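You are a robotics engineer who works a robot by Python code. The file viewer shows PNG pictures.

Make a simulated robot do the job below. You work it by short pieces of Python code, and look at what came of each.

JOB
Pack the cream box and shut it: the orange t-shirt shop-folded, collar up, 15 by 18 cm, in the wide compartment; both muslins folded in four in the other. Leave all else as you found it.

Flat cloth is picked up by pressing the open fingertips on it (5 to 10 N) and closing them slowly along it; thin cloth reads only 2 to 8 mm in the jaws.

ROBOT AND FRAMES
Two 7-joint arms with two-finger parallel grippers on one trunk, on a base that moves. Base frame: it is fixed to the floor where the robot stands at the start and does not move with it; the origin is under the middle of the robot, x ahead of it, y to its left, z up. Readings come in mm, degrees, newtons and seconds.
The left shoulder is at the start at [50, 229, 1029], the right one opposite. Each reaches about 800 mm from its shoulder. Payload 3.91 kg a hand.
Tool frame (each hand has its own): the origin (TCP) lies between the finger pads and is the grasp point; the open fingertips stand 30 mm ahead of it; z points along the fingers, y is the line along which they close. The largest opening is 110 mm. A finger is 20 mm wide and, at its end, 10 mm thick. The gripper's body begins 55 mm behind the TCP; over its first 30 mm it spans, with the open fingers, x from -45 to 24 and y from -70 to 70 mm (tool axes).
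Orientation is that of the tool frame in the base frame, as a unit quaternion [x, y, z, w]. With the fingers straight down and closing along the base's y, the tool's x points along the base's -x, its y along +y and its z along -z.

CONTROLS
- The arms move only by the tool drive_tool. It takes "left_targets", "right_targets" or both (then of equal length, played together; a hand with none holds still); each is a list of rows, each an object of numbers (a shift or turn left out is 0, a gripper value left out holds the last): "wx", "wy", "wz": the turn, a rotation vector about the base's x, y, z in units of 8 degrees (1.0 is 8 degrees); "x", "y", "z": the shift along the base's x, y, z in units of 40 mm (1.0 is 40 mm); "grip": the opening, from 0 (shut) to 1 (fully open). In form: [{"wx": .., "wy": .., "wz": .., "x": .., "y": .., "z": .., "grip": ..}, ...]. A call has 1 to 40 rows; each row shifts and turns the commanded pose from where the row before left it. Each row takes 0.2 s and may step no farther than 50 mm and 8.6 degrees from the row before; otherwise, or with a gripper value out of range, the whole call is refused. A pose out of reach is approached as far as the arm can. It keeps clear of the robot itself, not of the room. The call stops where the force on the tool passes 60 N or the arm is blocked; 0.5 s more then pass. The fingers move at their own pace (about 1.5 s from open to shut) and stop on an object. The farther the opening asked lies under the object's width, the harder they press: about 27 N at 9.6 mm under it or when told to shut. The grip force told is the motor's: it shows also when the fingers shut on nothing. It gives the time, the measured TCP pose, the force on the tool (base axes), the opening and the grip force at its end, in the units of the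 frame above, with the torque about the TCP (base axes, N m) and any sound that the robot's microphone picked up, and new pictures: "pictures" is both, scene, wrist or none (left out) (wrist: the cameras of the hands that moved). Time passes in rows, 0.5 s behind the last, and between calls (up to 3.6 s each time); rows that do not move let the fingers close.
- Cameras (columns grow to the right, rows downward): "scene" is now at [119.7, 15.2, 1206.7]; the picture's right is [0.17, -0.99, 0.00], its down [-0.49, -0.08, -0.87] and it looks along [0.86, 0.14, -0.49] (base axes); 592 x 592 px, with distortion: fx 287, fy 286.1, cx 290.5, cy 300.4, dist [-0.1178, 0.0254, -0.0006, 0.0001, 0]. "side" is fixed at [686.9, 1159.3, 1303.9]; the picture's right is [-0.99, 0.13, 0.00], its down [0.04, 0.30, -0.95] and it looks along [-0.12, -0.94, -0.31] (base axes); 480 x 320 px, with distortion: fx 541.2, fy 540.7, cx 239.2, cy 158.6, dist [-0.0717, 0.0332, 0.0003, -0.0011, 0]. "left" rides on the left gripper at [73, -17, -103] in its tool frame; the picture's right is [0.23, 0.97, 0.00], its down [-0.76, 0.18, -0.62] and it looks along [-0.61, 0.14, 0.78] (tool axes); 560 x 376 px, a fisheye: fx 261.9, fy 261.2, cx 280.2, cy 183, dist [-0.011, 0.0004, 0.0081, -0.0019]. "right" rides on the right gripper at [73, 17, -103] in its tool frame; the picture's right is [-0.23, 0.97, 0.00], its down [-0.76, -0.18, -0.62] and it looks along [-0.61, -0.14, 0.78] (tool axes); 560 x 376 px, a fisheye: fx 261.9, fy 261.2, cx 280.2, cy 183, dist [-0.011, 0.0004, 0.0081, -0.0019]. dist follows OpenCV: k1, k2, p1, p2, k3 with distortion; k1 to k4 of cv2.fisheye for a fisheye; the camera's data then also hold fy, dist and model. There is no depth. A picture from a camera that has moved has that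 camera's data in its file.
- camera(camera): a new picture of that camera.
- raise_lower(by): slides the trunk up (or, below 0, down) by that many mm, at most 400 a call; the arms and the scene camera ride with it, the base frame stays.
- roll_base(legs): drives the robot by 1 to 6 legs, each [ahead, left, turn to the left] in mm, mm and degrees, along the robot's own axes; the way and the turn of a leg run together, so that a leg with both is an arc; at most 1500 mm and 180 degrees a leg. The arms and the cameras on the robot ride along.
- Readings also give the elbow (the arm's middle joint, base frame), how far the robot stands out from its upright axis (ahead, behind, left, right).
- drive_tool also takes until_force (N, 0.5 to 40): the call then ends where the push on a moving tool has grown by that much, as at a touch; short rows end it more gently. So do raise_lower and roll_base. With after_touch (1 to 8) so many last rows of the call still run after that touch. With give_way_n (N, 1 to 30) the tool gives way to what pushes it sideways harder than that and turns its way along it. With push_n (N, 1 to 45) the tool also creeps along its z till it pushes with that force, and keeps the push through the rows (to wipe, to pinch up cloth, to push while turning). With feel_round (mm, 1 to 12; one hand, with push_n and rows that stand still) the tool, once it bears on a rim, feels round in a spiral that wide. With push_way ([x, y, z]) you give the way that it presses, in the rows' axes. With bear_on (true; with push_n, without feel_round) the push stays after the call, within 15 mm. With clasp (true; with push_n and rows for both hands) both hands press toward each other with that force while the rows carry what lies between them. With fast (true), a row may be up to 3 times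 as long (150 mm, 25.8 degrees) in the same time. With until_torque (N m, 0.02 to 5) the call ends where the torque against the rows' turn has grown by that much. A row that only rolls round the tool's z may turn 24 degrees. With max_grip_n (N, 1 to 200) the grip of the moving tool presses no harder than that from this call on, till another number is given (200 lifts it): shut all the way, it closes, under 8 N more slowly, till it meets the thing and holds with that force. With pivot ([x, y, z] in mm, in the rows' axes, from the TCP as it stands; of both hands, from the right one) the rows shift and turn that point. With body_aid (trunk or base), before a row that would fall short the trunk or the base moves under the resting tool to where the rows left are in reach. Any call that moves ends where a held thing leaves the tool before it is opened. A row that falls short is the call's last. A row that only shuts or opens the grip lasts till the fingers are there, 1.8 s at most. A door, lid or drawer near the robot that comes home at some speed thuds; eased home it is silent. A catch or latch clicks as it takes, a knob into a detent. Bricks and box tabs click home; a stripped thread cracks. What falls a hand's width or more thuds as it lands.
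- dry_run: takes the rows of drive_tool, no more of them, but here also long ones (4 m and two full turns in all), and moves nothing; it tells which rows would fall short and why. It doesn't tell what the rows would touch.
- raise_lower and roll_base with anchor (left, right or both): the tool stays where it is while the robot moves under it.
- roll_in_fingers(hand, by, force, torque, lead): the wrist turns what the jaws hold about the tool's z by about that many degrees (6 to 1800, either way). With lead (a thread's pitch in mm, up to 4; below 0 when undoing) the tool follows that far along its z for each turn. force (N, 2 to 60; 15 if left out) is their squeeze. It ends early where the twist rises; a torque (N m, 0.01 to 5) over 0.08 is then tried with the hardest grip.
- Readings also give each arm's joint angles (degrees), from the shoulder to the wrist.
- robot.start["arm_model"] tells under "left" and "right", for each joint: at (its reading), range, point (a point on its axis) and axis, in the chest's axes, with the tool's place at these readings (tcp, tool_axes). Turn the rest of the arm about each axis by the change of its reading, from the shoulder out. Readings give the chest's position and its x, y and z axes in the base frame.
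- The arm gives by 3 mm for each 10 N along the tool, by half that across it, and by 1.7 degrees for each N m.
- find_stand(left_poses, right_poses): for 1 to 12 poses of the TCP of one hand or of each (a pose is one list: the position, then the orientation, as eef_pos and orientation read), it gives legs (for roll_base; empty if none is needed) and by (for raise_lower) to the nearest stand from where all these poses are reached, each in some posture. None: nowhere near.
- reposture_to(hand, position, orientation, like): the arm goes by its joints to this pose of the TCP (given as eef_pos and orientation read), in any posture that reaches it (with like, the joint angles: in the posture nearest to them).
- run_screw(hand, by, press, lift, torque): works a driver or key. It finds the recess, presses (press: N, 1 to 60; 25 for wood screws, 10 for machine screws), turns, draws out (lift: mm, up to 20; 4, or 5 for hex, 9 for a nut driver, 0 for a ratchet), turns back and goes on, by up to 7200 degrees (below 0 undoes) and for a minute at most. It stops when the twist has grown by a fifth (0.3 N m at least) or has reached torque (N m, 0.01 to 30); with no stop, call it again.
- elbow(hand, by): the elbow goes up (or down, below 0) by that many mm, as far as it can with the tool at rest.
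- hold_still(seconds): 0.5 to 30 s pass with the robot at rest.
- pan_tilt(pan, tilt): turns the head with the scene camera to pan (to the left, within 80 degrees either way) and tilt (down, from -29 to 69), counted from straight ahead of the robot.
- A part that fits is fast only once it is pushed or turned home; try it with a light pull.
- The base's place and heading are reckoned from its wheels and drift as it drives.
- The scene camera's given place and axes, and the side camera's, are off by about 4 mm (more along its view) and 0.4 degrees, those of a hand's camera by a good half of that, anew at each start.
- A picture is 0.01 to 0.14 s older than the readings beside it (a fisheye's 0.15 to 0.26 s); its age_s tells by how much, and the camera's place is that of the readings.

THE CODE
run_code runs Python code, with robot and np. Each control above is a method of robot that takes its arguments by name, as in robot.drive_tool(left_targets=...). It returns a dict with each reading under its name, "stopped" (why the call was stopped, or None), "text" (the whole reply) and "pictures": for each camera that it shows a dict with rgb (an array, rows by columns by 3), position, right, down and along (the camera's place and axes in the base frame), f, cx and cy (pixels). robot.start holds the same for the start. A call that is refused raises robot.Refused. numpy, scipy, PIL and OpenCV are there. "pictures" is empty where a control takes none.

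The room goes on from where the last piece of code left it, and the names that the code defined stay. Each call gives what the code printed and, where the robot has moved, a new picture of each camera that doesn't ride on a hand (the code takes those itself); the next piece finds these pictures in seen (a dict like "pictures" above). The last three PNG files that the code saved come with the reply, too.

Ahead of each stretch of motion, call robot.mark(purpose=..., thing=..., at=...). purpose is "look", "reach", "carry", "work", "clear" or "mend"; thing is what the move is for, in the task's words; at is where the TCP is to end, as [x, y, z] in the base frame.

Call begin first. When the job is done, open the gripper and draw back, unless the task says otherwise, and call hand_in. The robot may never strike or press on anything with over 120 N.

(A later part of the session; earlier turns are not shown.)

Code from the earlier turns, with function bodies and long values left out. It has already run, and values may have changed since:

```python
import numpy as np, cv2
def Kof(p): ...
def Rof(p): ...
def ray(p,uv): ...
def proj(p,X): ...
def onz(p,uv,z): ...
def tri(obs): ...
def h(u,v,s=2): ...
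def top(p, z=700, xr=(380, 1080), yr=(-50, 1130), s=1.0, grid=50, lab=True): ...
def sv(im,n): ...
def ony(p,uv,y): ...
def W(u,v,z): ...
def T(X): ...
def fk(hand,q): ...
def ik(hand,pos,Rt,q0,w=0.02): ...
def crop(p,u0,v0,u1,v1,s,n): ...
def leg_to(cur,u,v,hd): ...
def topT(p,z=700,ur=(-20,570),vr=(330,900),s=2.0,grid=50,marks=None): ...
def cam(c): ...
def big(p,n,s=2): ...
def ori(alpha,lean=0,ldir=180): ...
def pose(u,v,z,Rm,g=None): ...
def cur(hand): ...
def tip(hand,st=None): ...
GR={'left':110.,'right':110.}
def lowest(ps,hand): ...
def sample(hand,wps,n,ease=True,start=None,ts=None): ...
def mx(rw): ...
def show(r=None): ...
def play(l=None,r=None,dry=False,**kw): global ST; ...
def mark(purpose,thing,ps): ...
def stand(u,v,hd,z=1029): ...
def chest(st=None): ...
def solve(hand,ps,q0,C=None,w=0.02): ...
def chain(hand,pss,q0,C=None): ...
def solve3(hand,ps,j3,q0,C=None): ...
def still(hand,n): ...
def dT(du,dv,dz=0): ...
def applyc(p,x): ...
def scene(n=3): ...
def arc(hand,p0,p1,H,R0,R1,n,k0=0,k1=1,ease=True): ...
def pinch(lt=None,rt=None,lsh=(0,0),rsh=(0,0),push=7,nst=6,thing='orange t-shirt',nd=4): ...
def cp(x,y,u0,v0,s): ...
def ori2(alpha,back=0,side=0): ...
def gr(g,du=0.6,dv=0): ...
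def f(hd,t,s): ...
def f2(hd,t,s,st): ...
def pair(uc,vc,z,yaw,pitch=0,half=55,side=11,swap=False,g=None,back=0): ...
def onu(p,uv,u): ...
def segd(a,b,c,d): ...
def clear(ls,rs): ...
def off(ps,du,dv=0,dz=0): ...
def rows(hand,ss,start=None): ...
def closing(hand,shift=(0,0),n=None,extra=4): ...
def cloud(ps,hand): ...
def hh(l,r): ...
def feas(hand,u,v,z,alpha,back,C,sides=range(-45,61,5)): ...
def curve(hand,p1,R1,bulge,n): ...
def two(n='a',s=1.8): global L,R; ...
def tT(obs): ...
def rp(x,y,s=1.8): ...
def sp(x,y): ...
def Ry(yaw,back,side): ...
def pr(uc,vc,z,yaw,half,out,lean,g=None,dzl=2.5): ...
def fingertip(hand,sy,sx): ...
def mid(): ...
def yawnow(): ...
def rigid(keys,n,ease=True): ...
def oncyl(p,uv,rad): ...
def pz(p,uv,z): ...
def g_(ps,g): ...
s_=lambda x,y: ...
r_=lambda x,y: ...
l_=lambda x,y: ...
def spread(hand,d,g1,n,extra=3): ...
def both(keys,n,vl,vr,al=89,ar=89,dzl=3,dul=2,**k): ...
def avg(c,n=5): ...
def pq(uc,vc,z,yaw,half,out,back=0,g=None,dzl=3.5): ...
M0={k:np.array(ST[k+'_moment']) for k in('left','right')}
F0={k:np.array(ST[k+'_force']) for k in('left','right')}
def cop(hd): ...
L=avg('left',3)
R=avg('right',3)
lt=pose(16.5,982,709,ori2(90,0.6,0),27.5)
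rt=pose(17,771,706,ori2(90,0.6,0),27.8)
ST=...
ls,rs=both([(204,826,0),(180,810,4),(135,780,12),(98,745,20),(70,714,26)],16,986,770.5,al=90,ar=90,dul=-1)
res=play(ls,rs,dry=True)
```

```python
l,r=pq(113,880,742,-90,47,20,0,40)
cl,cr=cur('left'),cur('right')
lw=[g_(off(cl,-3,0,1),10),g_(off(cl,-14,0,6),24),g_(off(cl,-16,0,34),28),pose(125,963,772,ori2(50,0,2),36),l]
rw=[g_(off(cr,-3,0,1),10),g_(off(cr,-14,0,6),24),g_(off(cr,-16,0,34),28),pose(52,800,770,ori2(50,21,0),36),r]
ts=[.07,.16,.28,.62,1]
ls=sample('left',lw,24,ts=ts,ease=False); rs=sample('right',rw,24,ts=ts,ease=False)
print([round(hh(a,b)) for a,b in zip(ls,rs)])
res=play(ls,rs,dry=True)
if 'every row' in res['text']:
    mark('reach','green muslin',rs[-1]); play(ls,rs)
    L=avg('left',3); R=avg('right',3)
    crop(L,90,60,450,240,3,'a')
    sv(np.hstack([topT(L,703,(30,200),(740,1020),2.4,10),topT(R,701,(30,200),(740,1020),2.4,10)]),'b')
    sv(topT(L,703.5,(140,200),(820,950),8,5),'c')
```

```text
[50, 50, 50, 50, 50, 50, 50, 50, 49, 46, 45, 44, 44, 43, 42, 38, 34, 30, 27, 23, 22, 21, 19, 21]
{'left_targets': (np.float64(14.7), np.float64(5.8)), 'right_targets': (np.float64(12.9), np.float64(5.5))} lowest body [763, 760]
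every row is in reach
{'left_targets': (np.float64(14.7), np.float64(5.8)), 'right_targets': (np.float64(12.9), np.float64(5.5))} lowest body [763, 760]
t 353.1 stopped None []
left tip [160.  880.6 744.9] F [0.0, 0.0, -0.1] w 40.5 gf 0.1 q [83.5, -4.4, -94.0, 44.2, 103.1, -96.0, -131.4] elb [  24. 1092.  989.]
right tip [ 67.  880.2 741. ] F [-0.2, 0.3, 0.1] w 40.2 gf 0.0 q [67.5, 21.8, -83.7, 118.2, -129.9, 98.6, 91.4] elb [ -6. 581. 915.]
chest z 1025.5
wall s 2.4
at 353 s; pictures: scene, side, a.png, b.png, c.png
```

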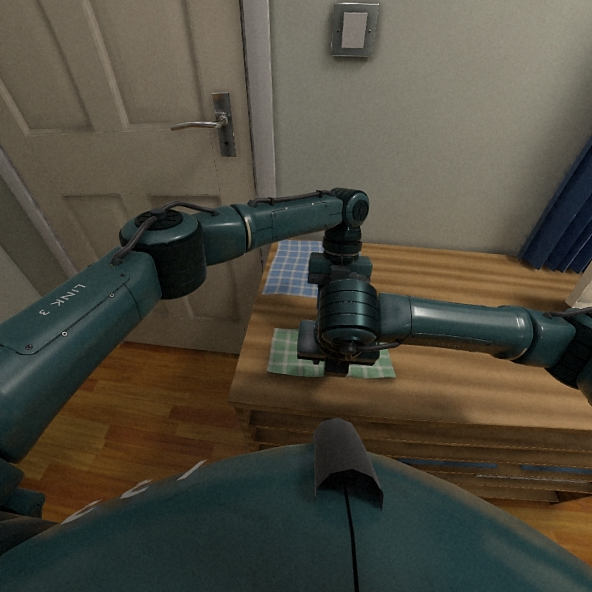

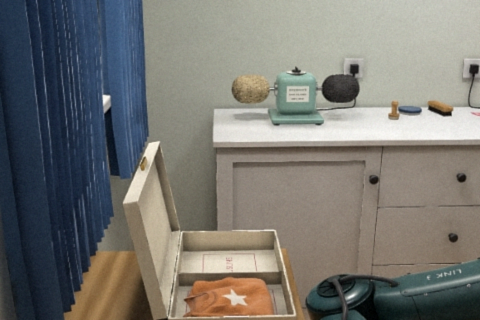

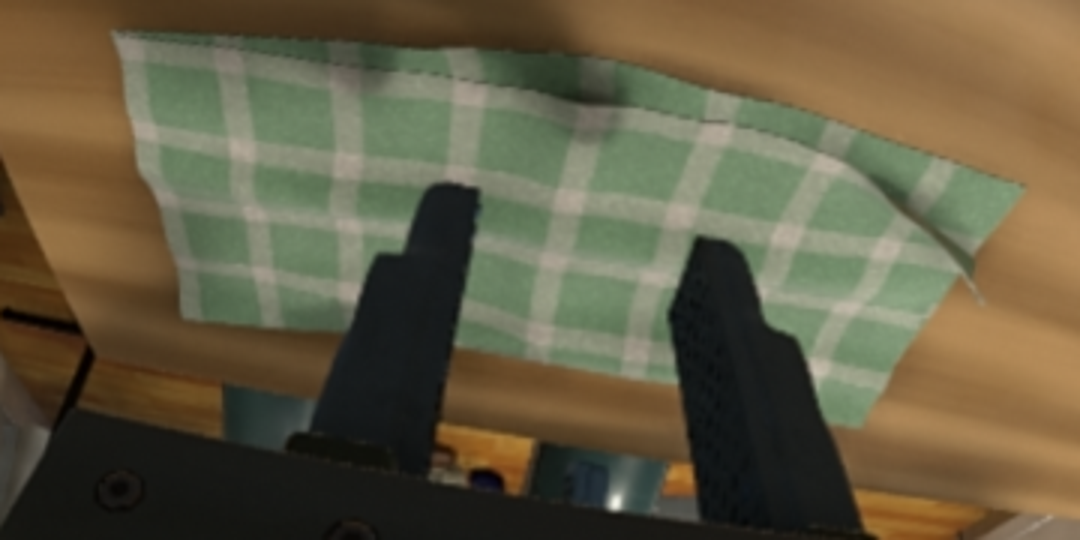

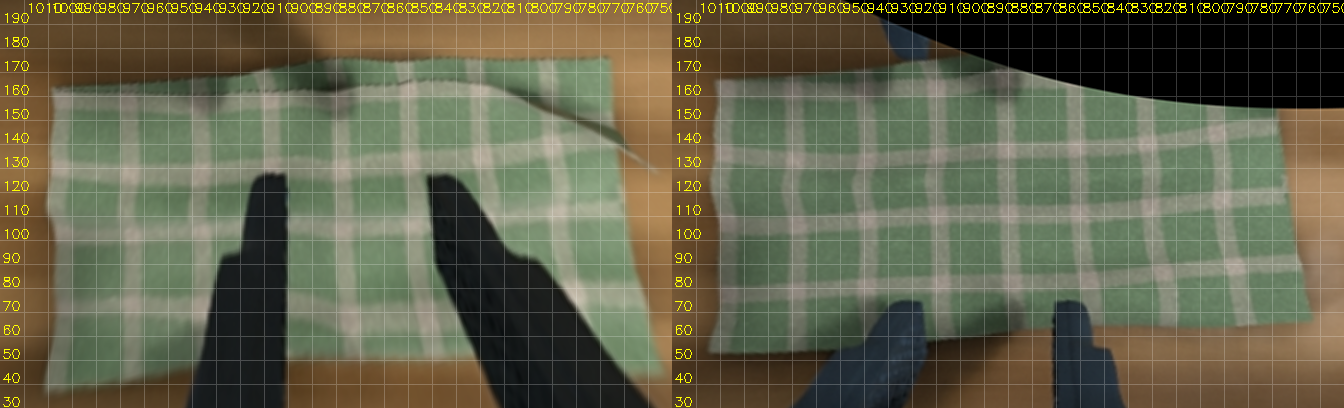

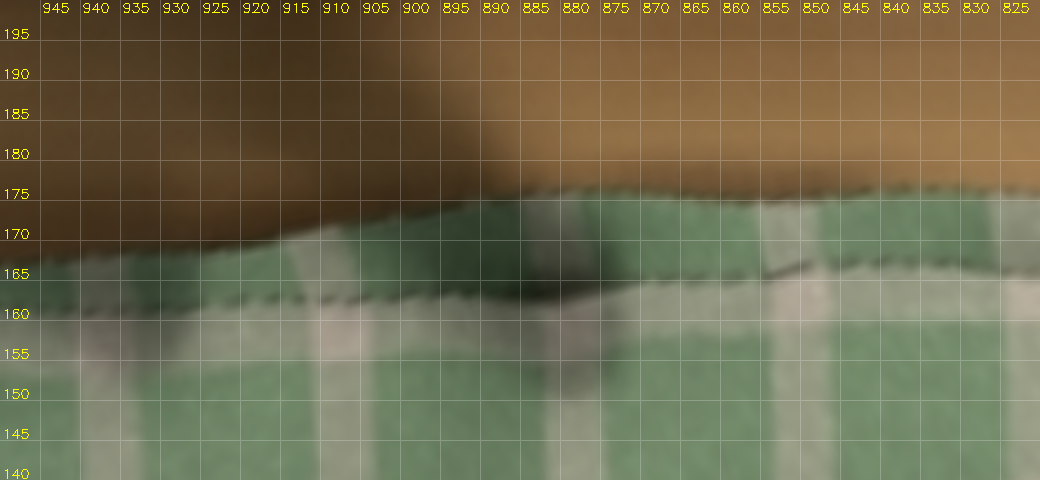

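```python
print(ST.keys())
print(ST['text'] if 'text' in ST else '')
two('a')
```

```text
dict_keys(['stopped', 'text', 'clock', 'left_eef_pos', 'left_orientation', 'left_force', 'left_moment', 'left_grip_width', 'left_grasp_force', 'left_joint angles', 'left_elbow', 'right_eef_pos', 'right_orientation', 'right_force', 'right_moment', 'right_grip_width', 'right_grasp_force', 'right_joint angles', 'right_elbow', "left joints allow a turn about the tool's z of", "right joints allow a turn about the tool's z of", 'trunk travel left (down, up)', 'robot x, y, heading', 'stands out', 'chest position', 'chest axes', 'head pan, tilt', 'pictures'])
clock: 353.1
left_eef_pos: [678.8, 869.2, 773.1]
left_orientation: [0.984, -0.045, -0.173, -0.006]
left_force: [0.0, 0.0, -0.1]
left_moment: [0.01, 0.02, -0.01]
left_grip_width: 40.5
left_grasp_force: 0.1
left_joint angles: [83.5, -4.4, -94.0, 44.2, 103.1, -96.0, -131.4]
left_elbow: [553.1, 1093.0, 989.0]
right_eef_pos: [565.8, 879.1, 769.2]
right_orientation: [0.984, -0.046, 0.174, 0.007]
right_force: [-0.2, 0.3, 0.1]
right_moment: [-0.04, -0.04, -0.02]
right_grip_width: 40.2
right_grasp_force: 0.0
right_joint angles: [67.5, 21.8, -83.7, 118.2, -129.9, 98.6, 91.4]
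right_elbow: [476.1, 587.0, 914.8]
left joints allow a turn about the tool's z of: [40.0, -310.0]
right joints allow a turn about the tool's z of: [100.0, -290.0]
trunk travel left (down, up): [-248.0, 255.0]
robot x, y, heading: [183.5, 941.3, -5.2]
stands out: [630.0, 300.0, 300.0, 380.0]
chest position: [182.5, 940.3, 1025.5]
chest axes: [[0.9961, -0.0887, 0.0], [0.0887, 0.9961, 0.0001], [0.0, -0.0001, 1.0]]
head pan, tilt: [6.1, 44.9]
at 353 s; pictures: a.png
```

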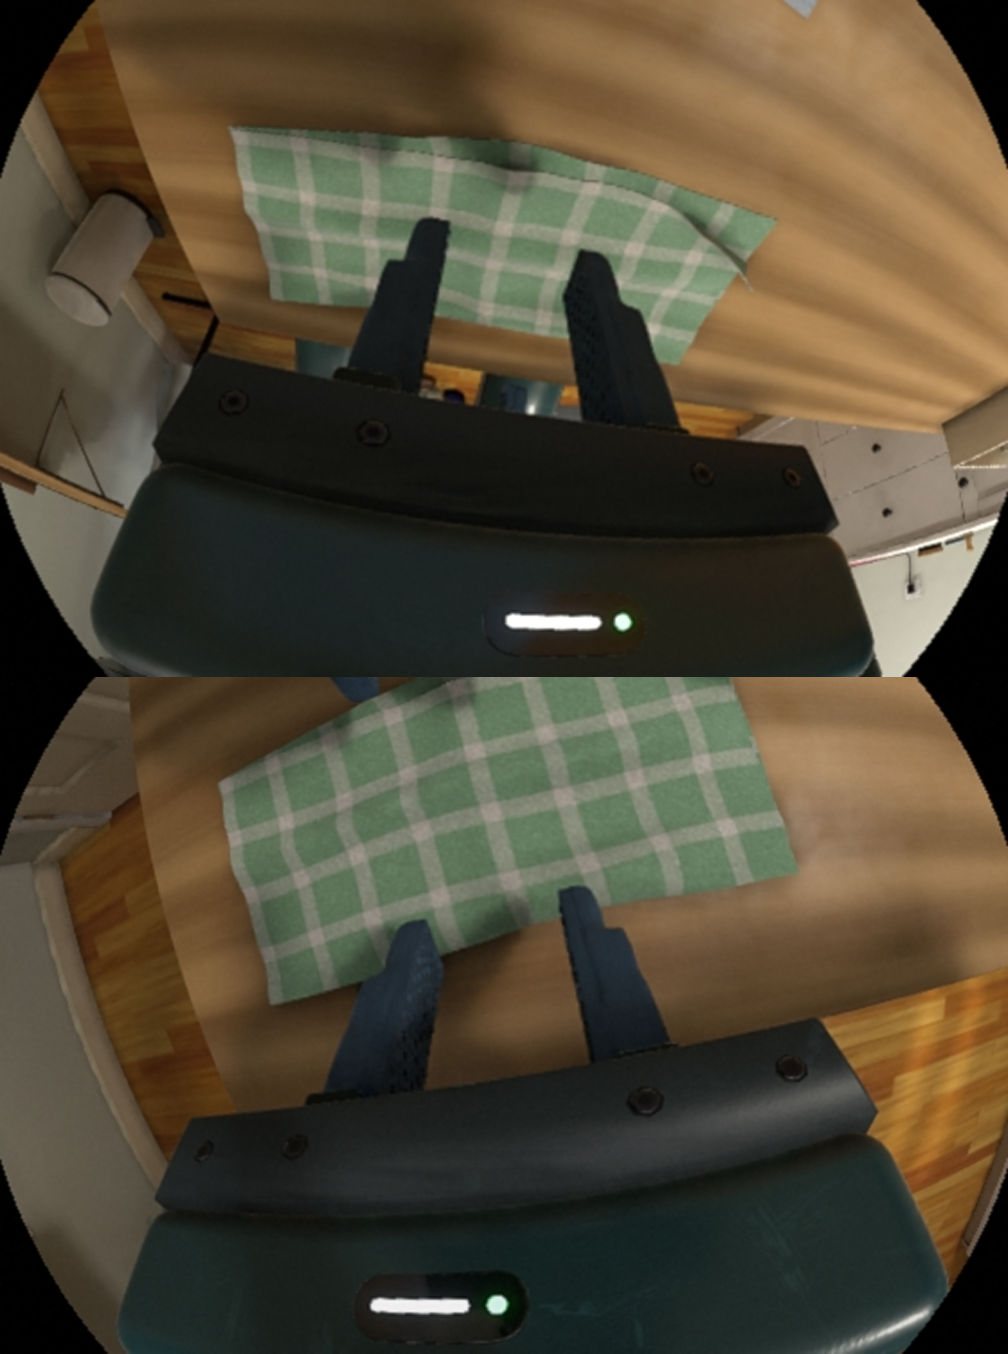

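```python
print(GR, M0, F0)
S=scene(); sv(topT(S,701,(-20,540),(650,1100),2),'s')
```

```text
{'left': np.float64(40.0), 'right': np.float64(40.0)} {'left': array([ 0.  ,  0.02, -0.01]), 'right': array([-0.1 , -0.07, -0.04])} {'left': array([ 0. ,  0. , -0.1]), 'right': array([-0.7,  0.8,  0.5])}
at 353 s; pictures: s.png
```

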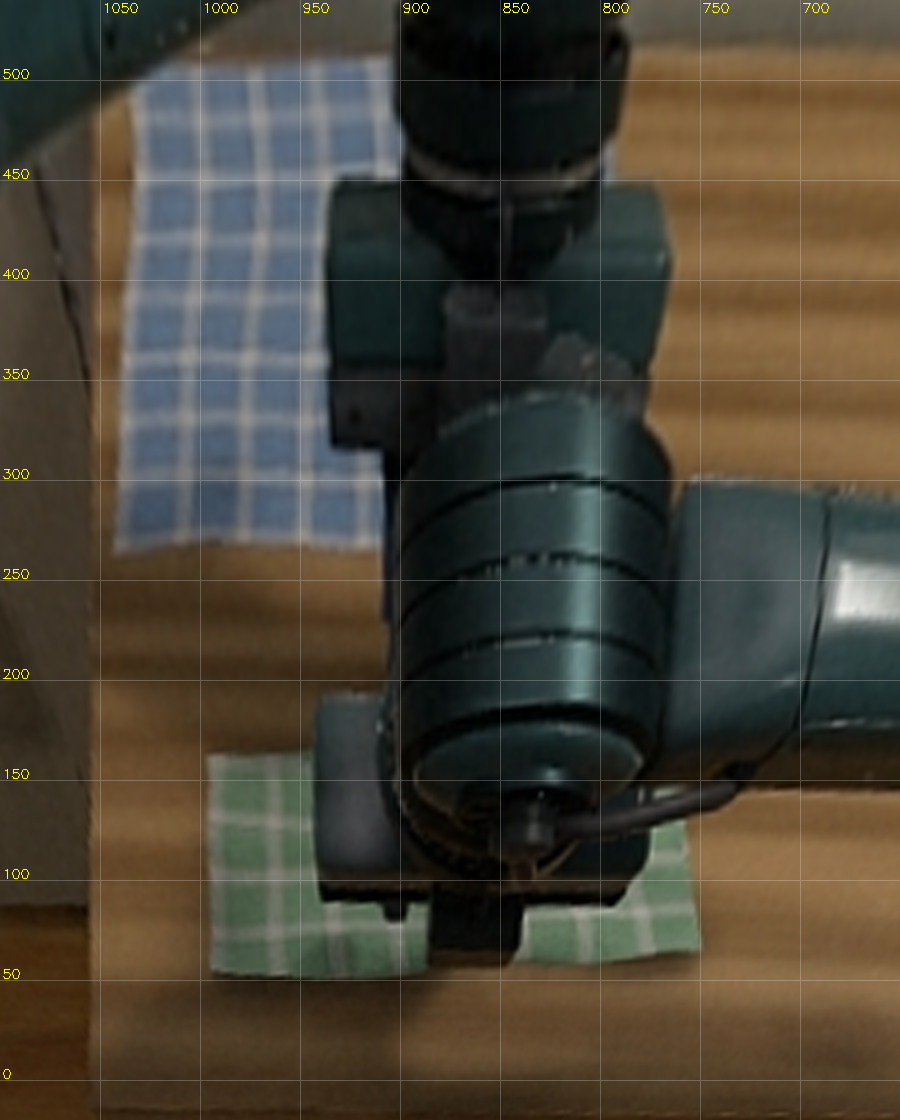

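```python
for hd in('left','right'):
    M0[hd]=np.array(ST[hd+'_moment']); F0[hd]=np.array(ST[hd+'_force'])
lt=pose(160.5,883,713,Ry(-90,0,20),40); rt=pose(75,885,710,Ry(-90,0,-20),40)
print('hh',hh(lt,rt))
mark('reach','green muslin',lt)
play(sample('left',[lt],4),sample('right',[rt],4))
two('a')
sv(np.hstack([topT(L,703,(120,200),(820,950),5,10)]),'b')
```

```text
hh 14.245541022455624
{'left_targets': (np.float64(11.1), np.float64(0.1)), 'right_targets': (np.float64(11.2), np.float64(0.0))} lowest body [785, 774]
t 354.4 stopped None []
left tip [161.  883.  713.6] F [0.3, -0.2, 0.1] w 40.5 gf 0.0 q [80.7, -6.2, -96.5, 40.2, 102.4, -93.6, -134.3] elb [  20. 1082.  976.]
right tip [ 74.1 884.6 710.6] F [-0.1, 1.0, 0.5] w 40.2 gf 0.0 q [64.9, 21.3, -86.5, 114.4, -133.8, 94.5, 90.2] elb [-11. 584. 903.]
chest z 1027.5
wall s 0.7
at 354 s; pictures: scene, side, a.png, b.png
```

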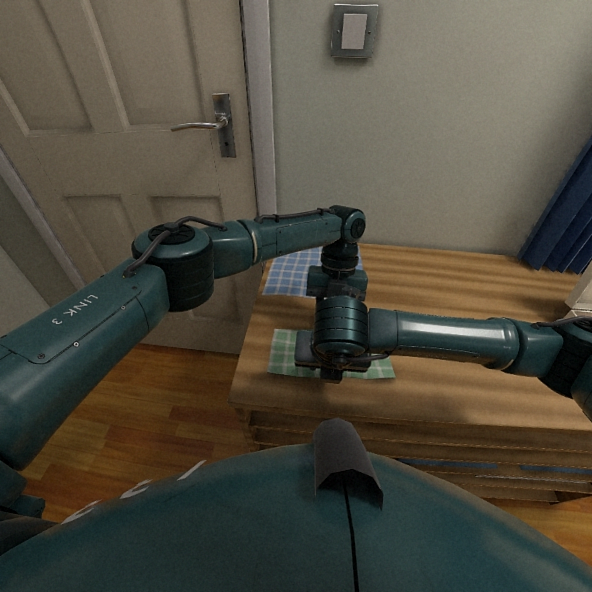

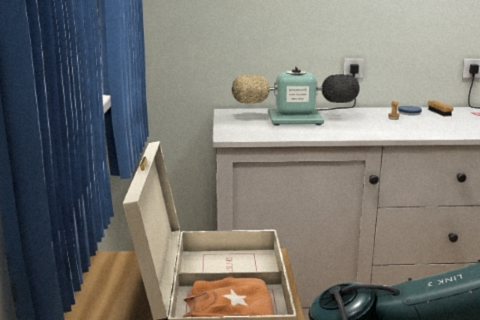

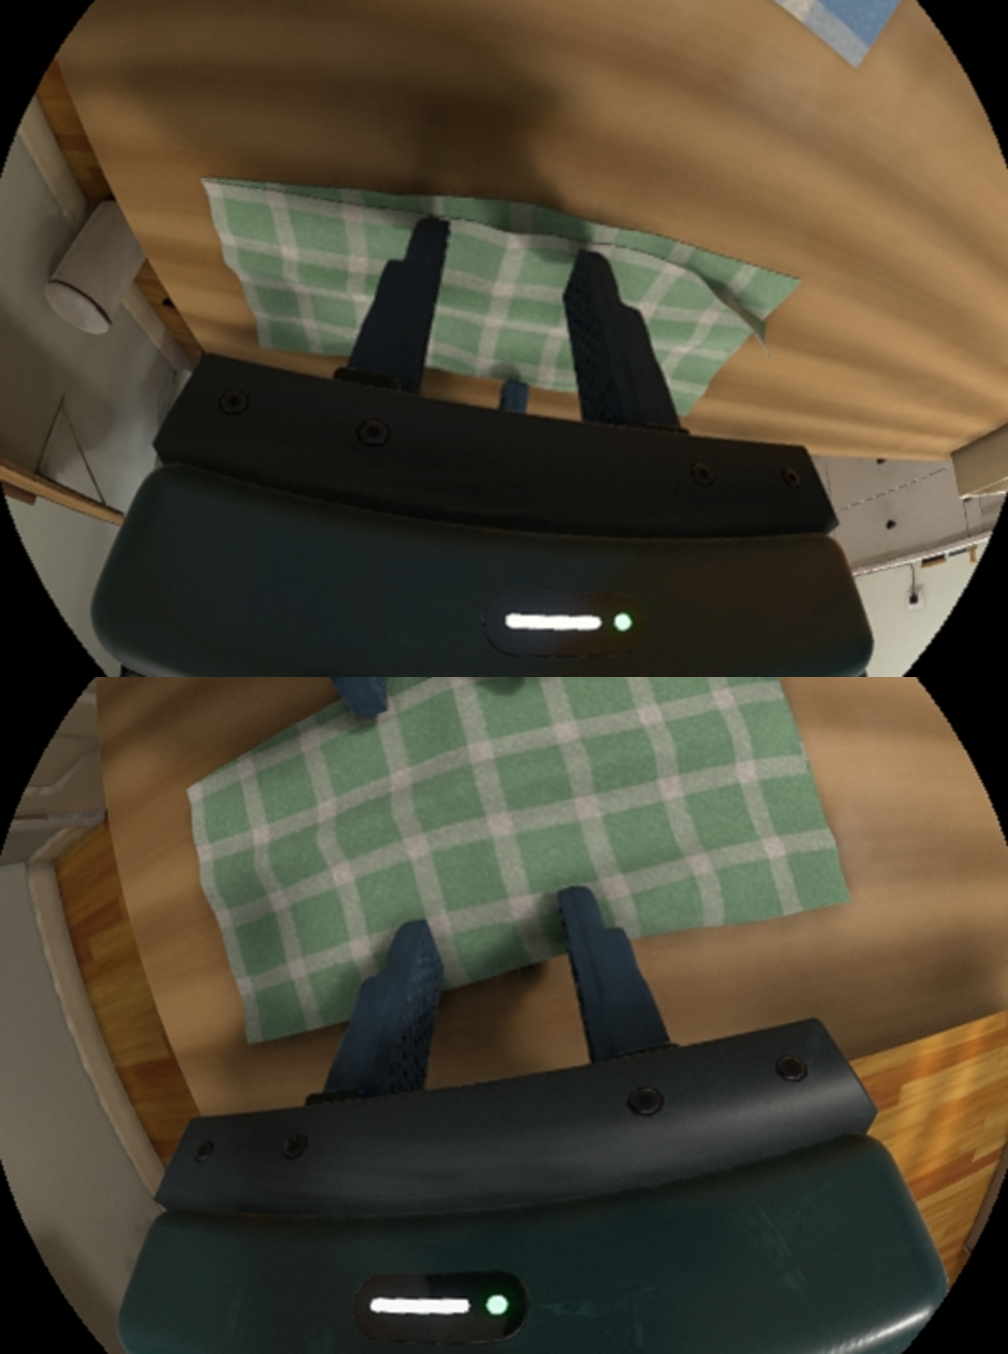

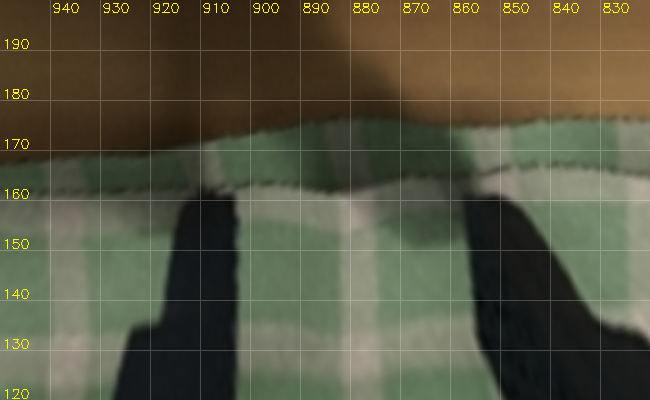

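```python
for hd in('left','right'):
    M0[hd]=np.array(ST[hd+'_moment']); F0[hd]=np.array(ST[hd+'_force'])
mark('work','green muslin',pose(160.5,883,703,Ry(-90,0,20)))
play(sample('left',[off(cur('left'),-0.8,0,-2)],2,ease=False)+[g_(off(cur('left'),-0.8,0,-2),40)]*4,still('right',6),push_n=8,push_way=[0,0,-1])
cop('left');cop('right')
two('a')
sv(np.hstack([topT(L,703,(120,200),(820,950),5,10)]),'b')
```

```text
{'left_targets': (np.float64(1.1), np.float64(0.0)), 'right_targets': (np.float64(0.0), np.float64(0.0))} lowest body [783, 775]
t 355.7 stopped None []
left tip [160.6 883.  705.5] F [-0.5, 1.9, 8.1] w 40.2 gf 0.1 q [79.7, -6.5, -96.5, 39.2, 101.8, -92.9, -135.1] elb [  19. 1081.  971.]
right tip [ 74.2 884.4 702.6] F [-0.7, -0.4, 9.7] w 40.2 gf 0.0 q [64.1, 21.2, -87.3, 113.7, -135.2, 93.6, 90.1] elb [-13. 584. 899.]
chest z 1027.8
wall s 1.6
left F [-0.8  2.1  8. ] M [-0.18  0.01 -0.01] centre of pressure along tool y 31.5 tilt y -0.04
right F [-0.6 -1.4  9.2] M [-0.05 -0.02  0.02] centre of pressure along tool y -0.6 tilt y -0.01
at 356 s; pictures: scene, side, a.png, b.png
```

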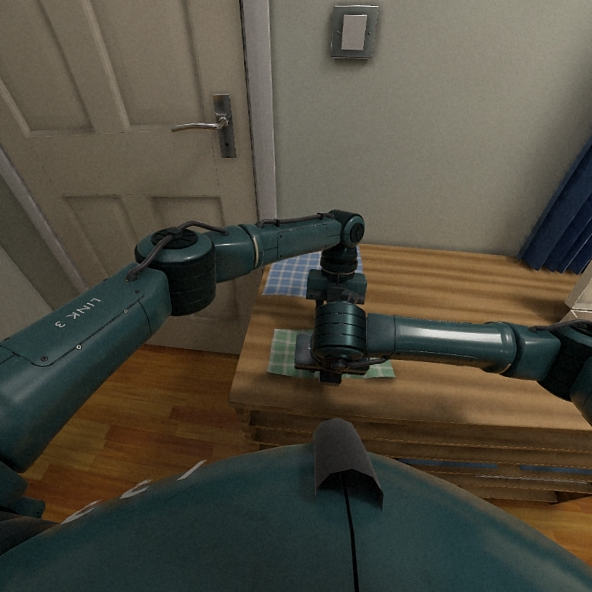

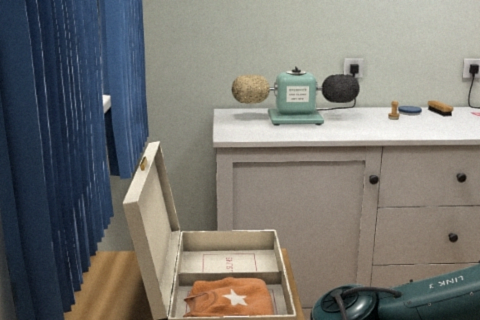

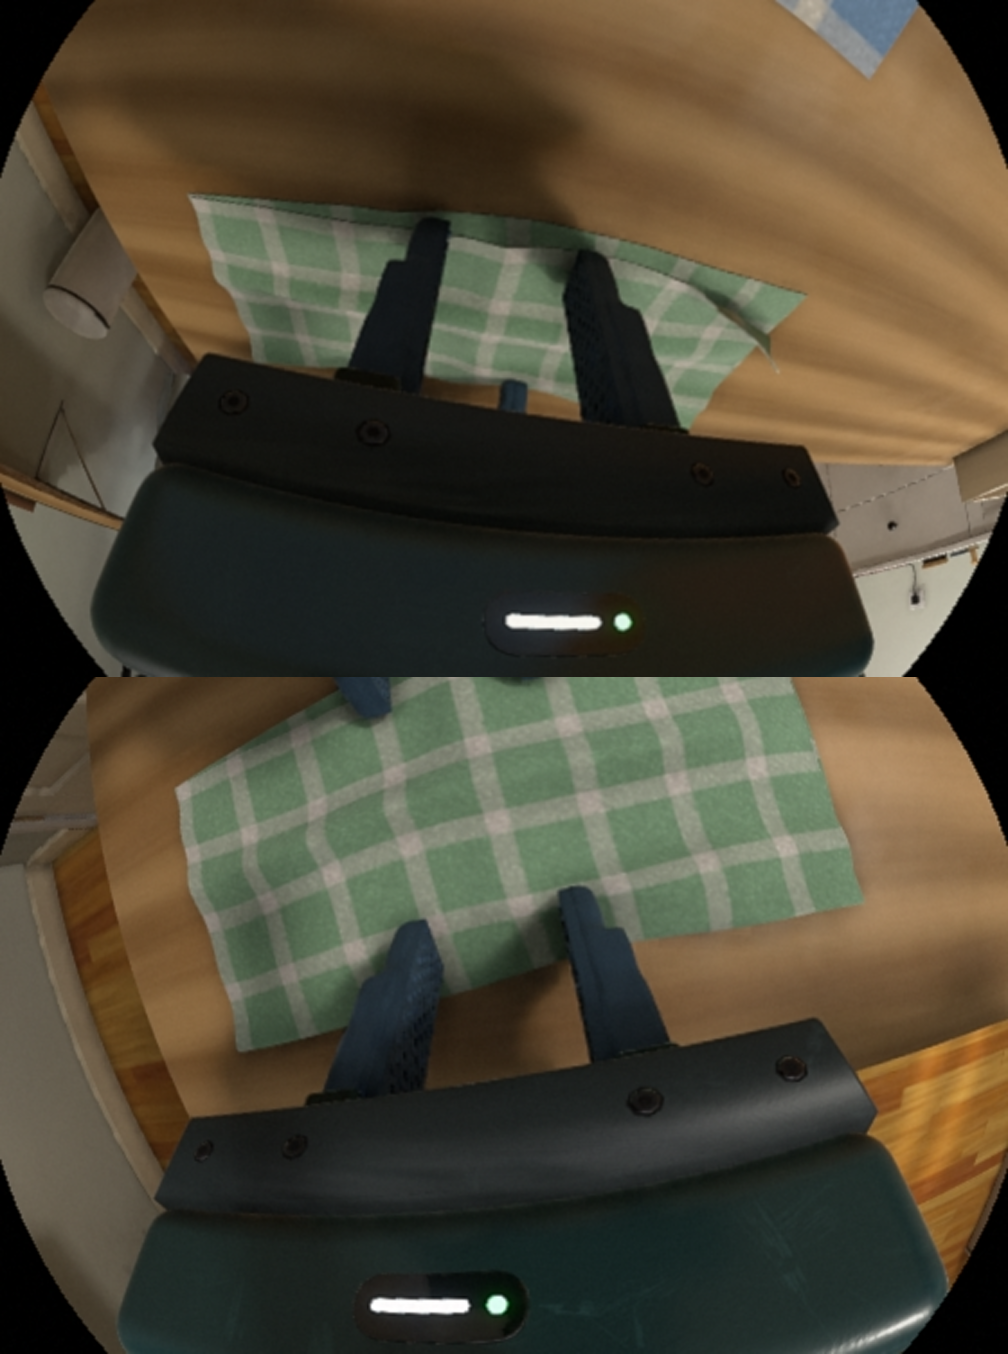

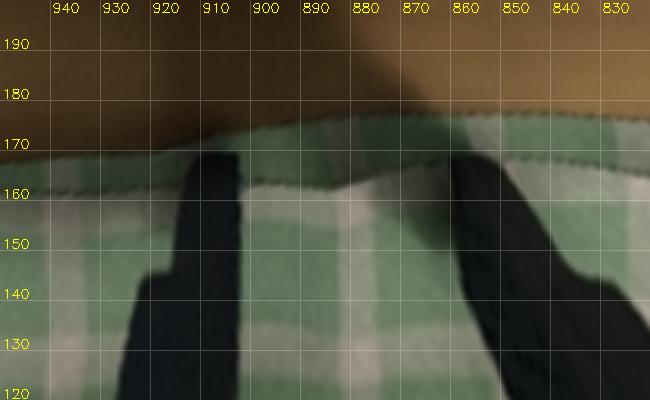

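```python
t0=tip('left')
lt=pose(t0[0]+0.5,t0[1],t0[2]+0.5,Ry(-90,1.2,20),40)
mark('work','green muslin',lt)
play(sample('left',[lt],2,ease=False)+[lt]*3,None,push_n=8,push_way=[0,0,-1])
cop('left')
two('a')
sv(np.hstack([topT(L,703,(120,200),(820,950),5,10)]),'b')
```

```text
{'left_targets': (np.float64(0.5), np.float64(0.7))} lowest body [776]
t 356.9 stopped None []
left tip [160.9 882.9 705.5] F [-0.6, 0.4, 8.6] w 40.5 gf 0.1 q [79.5, -5.9, -95.9, 39.7, 102.1, -92.6, -135.2] elb [  20. 1084.  970.]
right tip [ 74.2 884.4 702.7] F [-0.5, -0.4, 8.3] w 40.2 gf 0.0 q [64.2, 21.2, -87.3, 113.7, -135.1, 93.7, 90.1] elb [-12. 584. 899.]
chest z 1027.7
wall s 1.4
left F [-0.9  0.6  8.5] M [ 0.14 -0.02  0.02] centre of pressure along tool y -14.9 tilt y 0.86
at 357 s; pictures: scene, side, a.png, b.png
```

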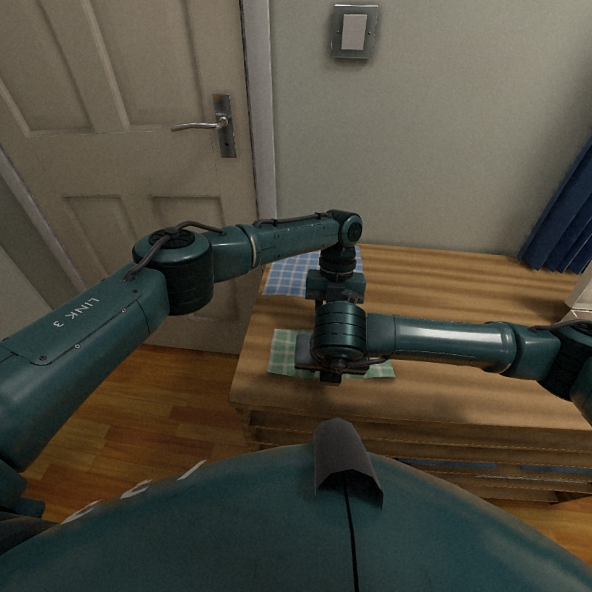

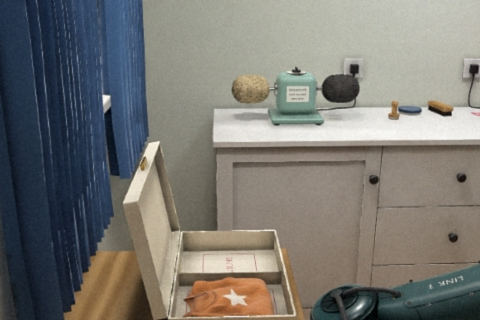

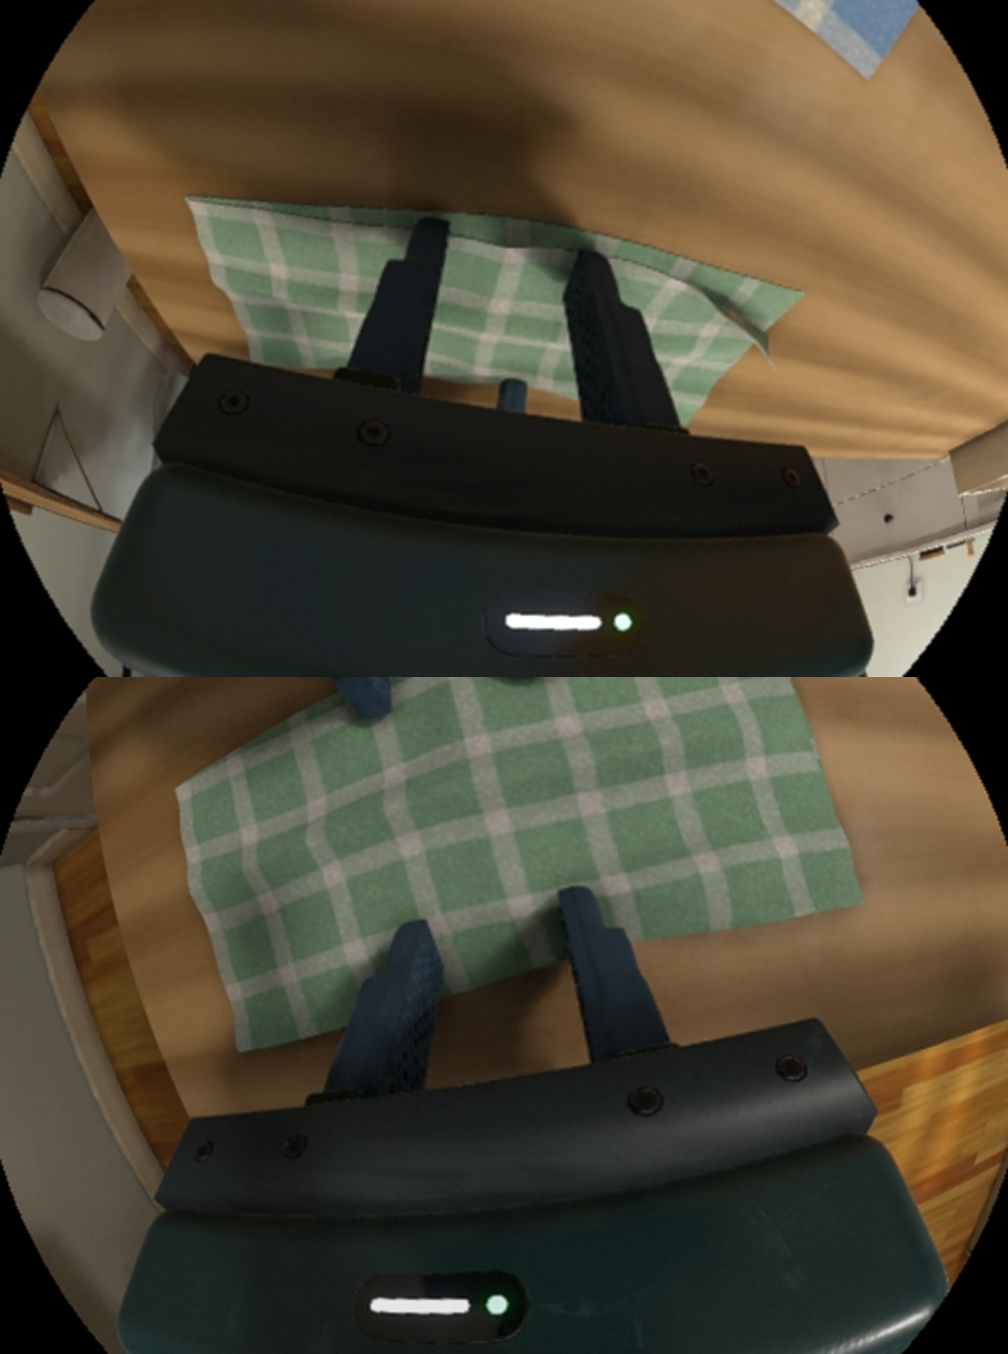

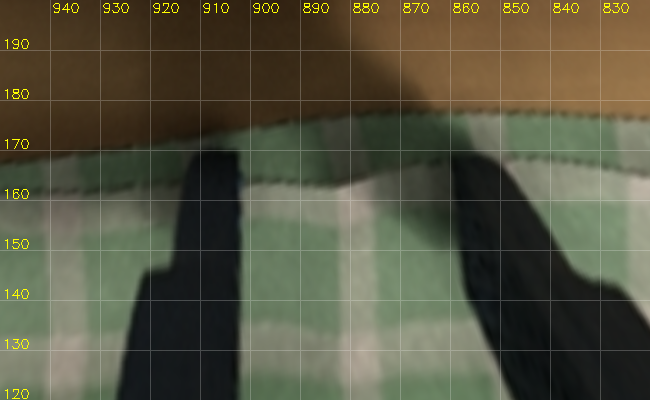

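```python
mark('work','green muslin',off(cur('left'),0,-16))
play(closing('left',(0,-16),9,5),closing('right',(0,-16),9,5),push_n=8,push_way=[0,0,-1])
two('a')
```

```text
{'left_targets': (np.float64(1.8), np.float64(0.0)), 'right_targets': (np.float64(1.8), np.float64(0.0))} lowest body [776, 767]
t 359.9 stopped None []
left tip [160.9 867.  705.1] F [1.3, 1.8, 8.9] w 2.6 gf 26.3 q [79.0, -10.0, -95.5, 33.9, 101.6, -93.3, -136.4] elb [  15. 1062.  968.]
right tip [ 74.3 869.7 702.9] F [-0.4, 1.7, 7.5] w 8.8 gf 26.6 q [64.0, 24.1, -87.0, 115.6, -135.0, 93.0, 89.3] elb [-18. 570. 901.]
chest z 1027.7
wall s 5.0
at 360 s; pictures: scene, side, a.png
```

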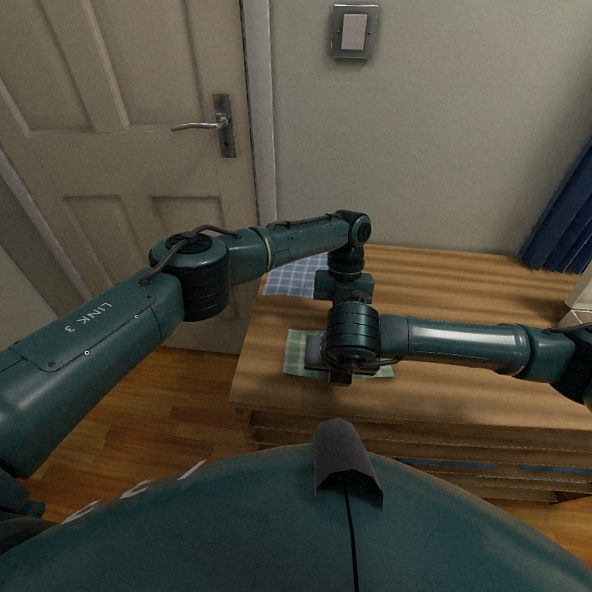

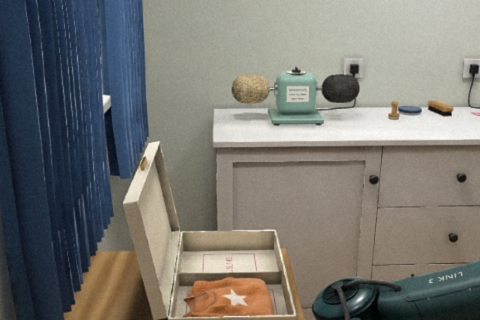

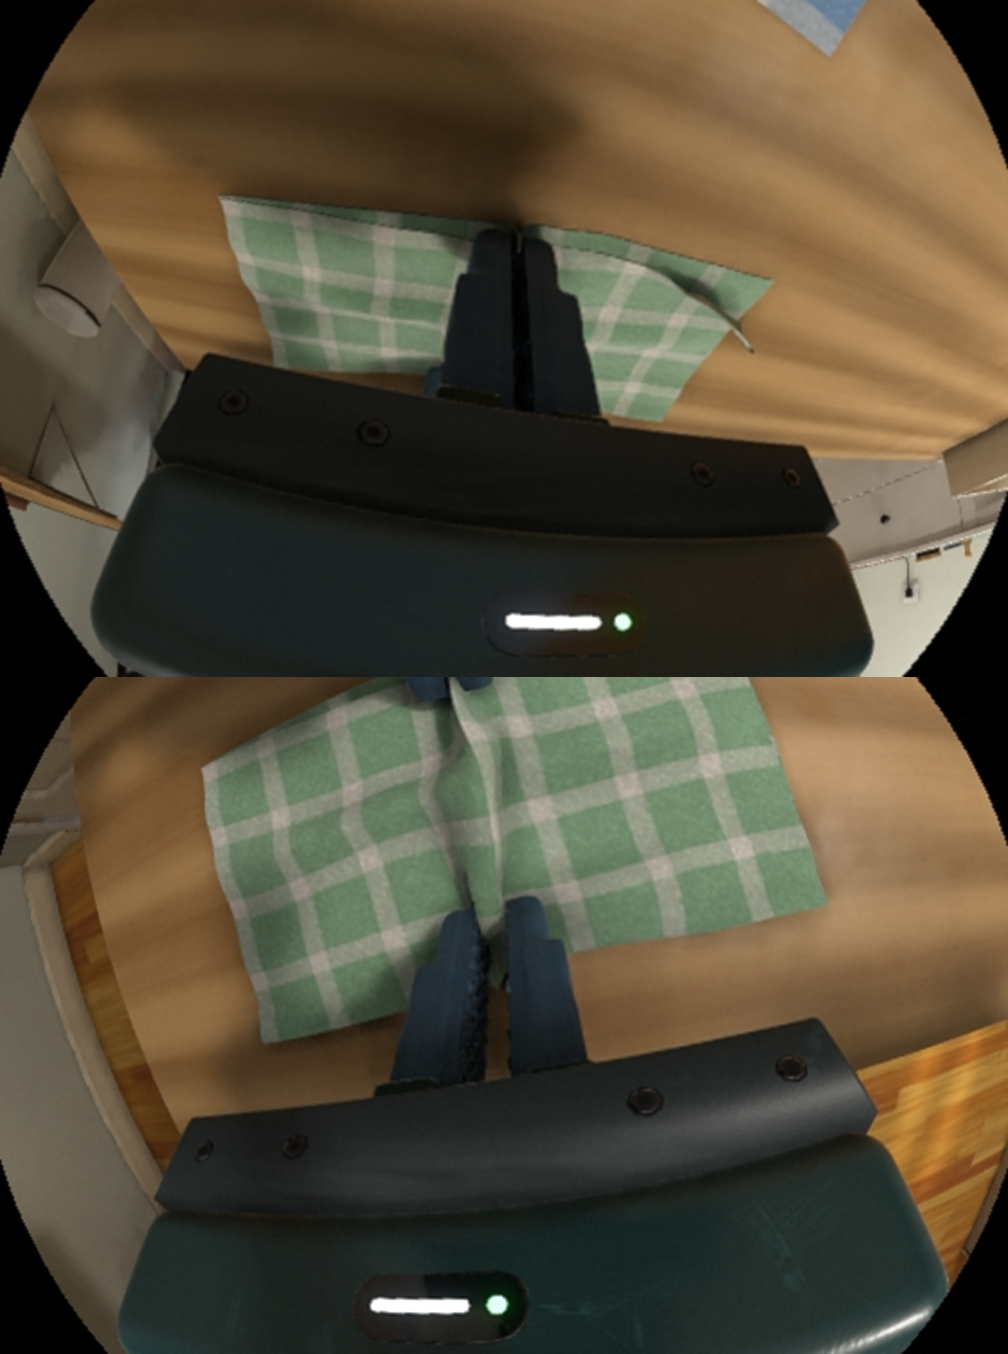

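```python
L=avg('left',8); 
im=L['rgb'][95:175,230:350].astype(float); im=np.clip((im/255)**0.55*255,0,255).astype(np.uint8)
sv(cv2.resize(im,None,fx=8,fy=8,interpolation=cv2.INTER_CUBIC),'b')
sv(topT(L,703,(40,200),(740,1010),4,20),'c')
```

```text
at 360 s; pictures: b.png, c.png
```

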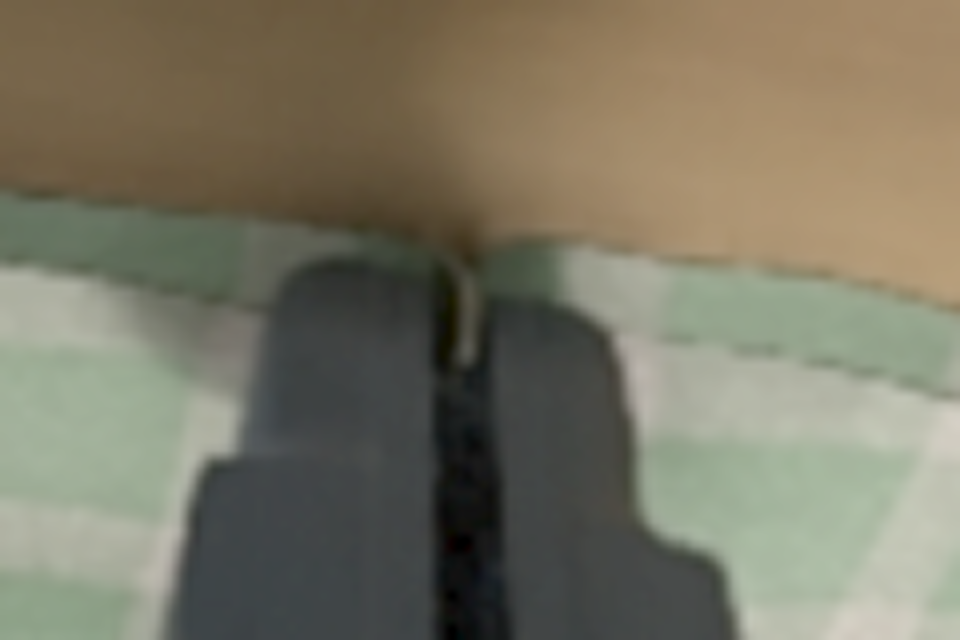

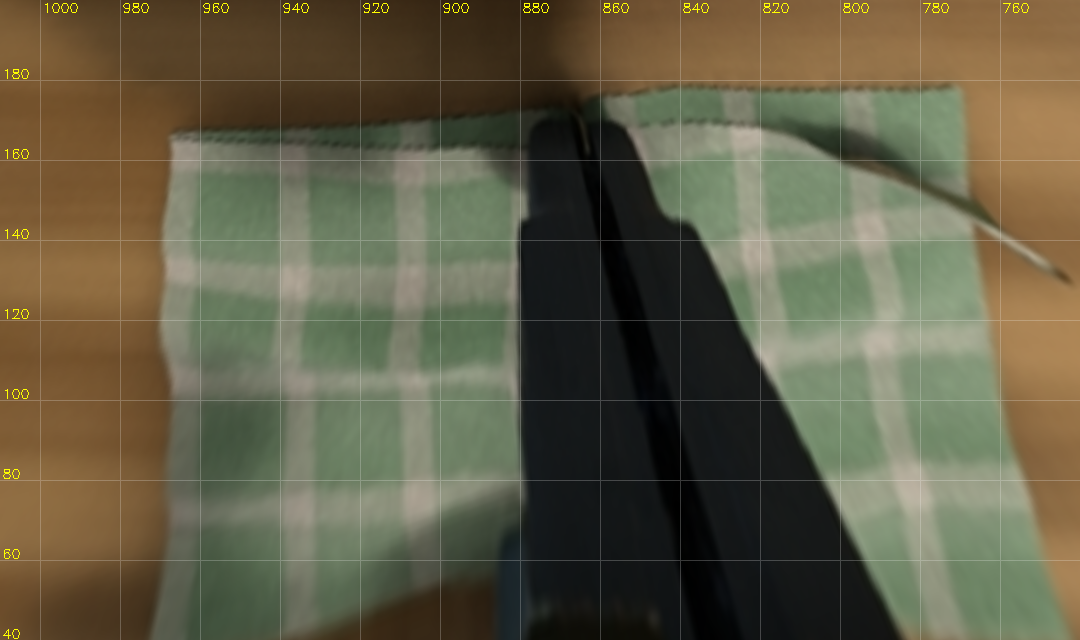

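```python
m=mid(); print(m)
l,r=rigid([(m[0],m[1],850,0,0)],10)
l=[g_(p,0) for p in l]; r=[g_(p,0) for p in r]
GR['left']=GR['right']=5
mark('work','green muslin',l[-1])
play(l,r)
two('a')
```

```text
[117.60653371 868.35009694 703.97195344]
{'left_targets': (np.float64(22.8), np.float64(0.0)), 'right_targets': (np.float64(22.8), np.float64(0.0))} lowest body [782, 773]
t 362.5 stopped None []
left tip [160.1 866.7 846.9] F [0.0, 0.0, 0.1] w 2.6 gf 26.5 q [92.5, -6.3, -89.5, 42.5, 107.9, -104.6, -129.2] elb [  24. 1082. 1042.]
right tip [ 74.2 867.7 844.7] F [0.1, 0.7, 0.5] w 2.9 gf 26.9 q [86.5, 23.9, -82.1, 120.2, -109.7, 99.2, 93.6] elb [  11.  571. 1014.]
chest z 1028.9
wall s 4.5
at 363 s; pictures: scene, side, a.png
```

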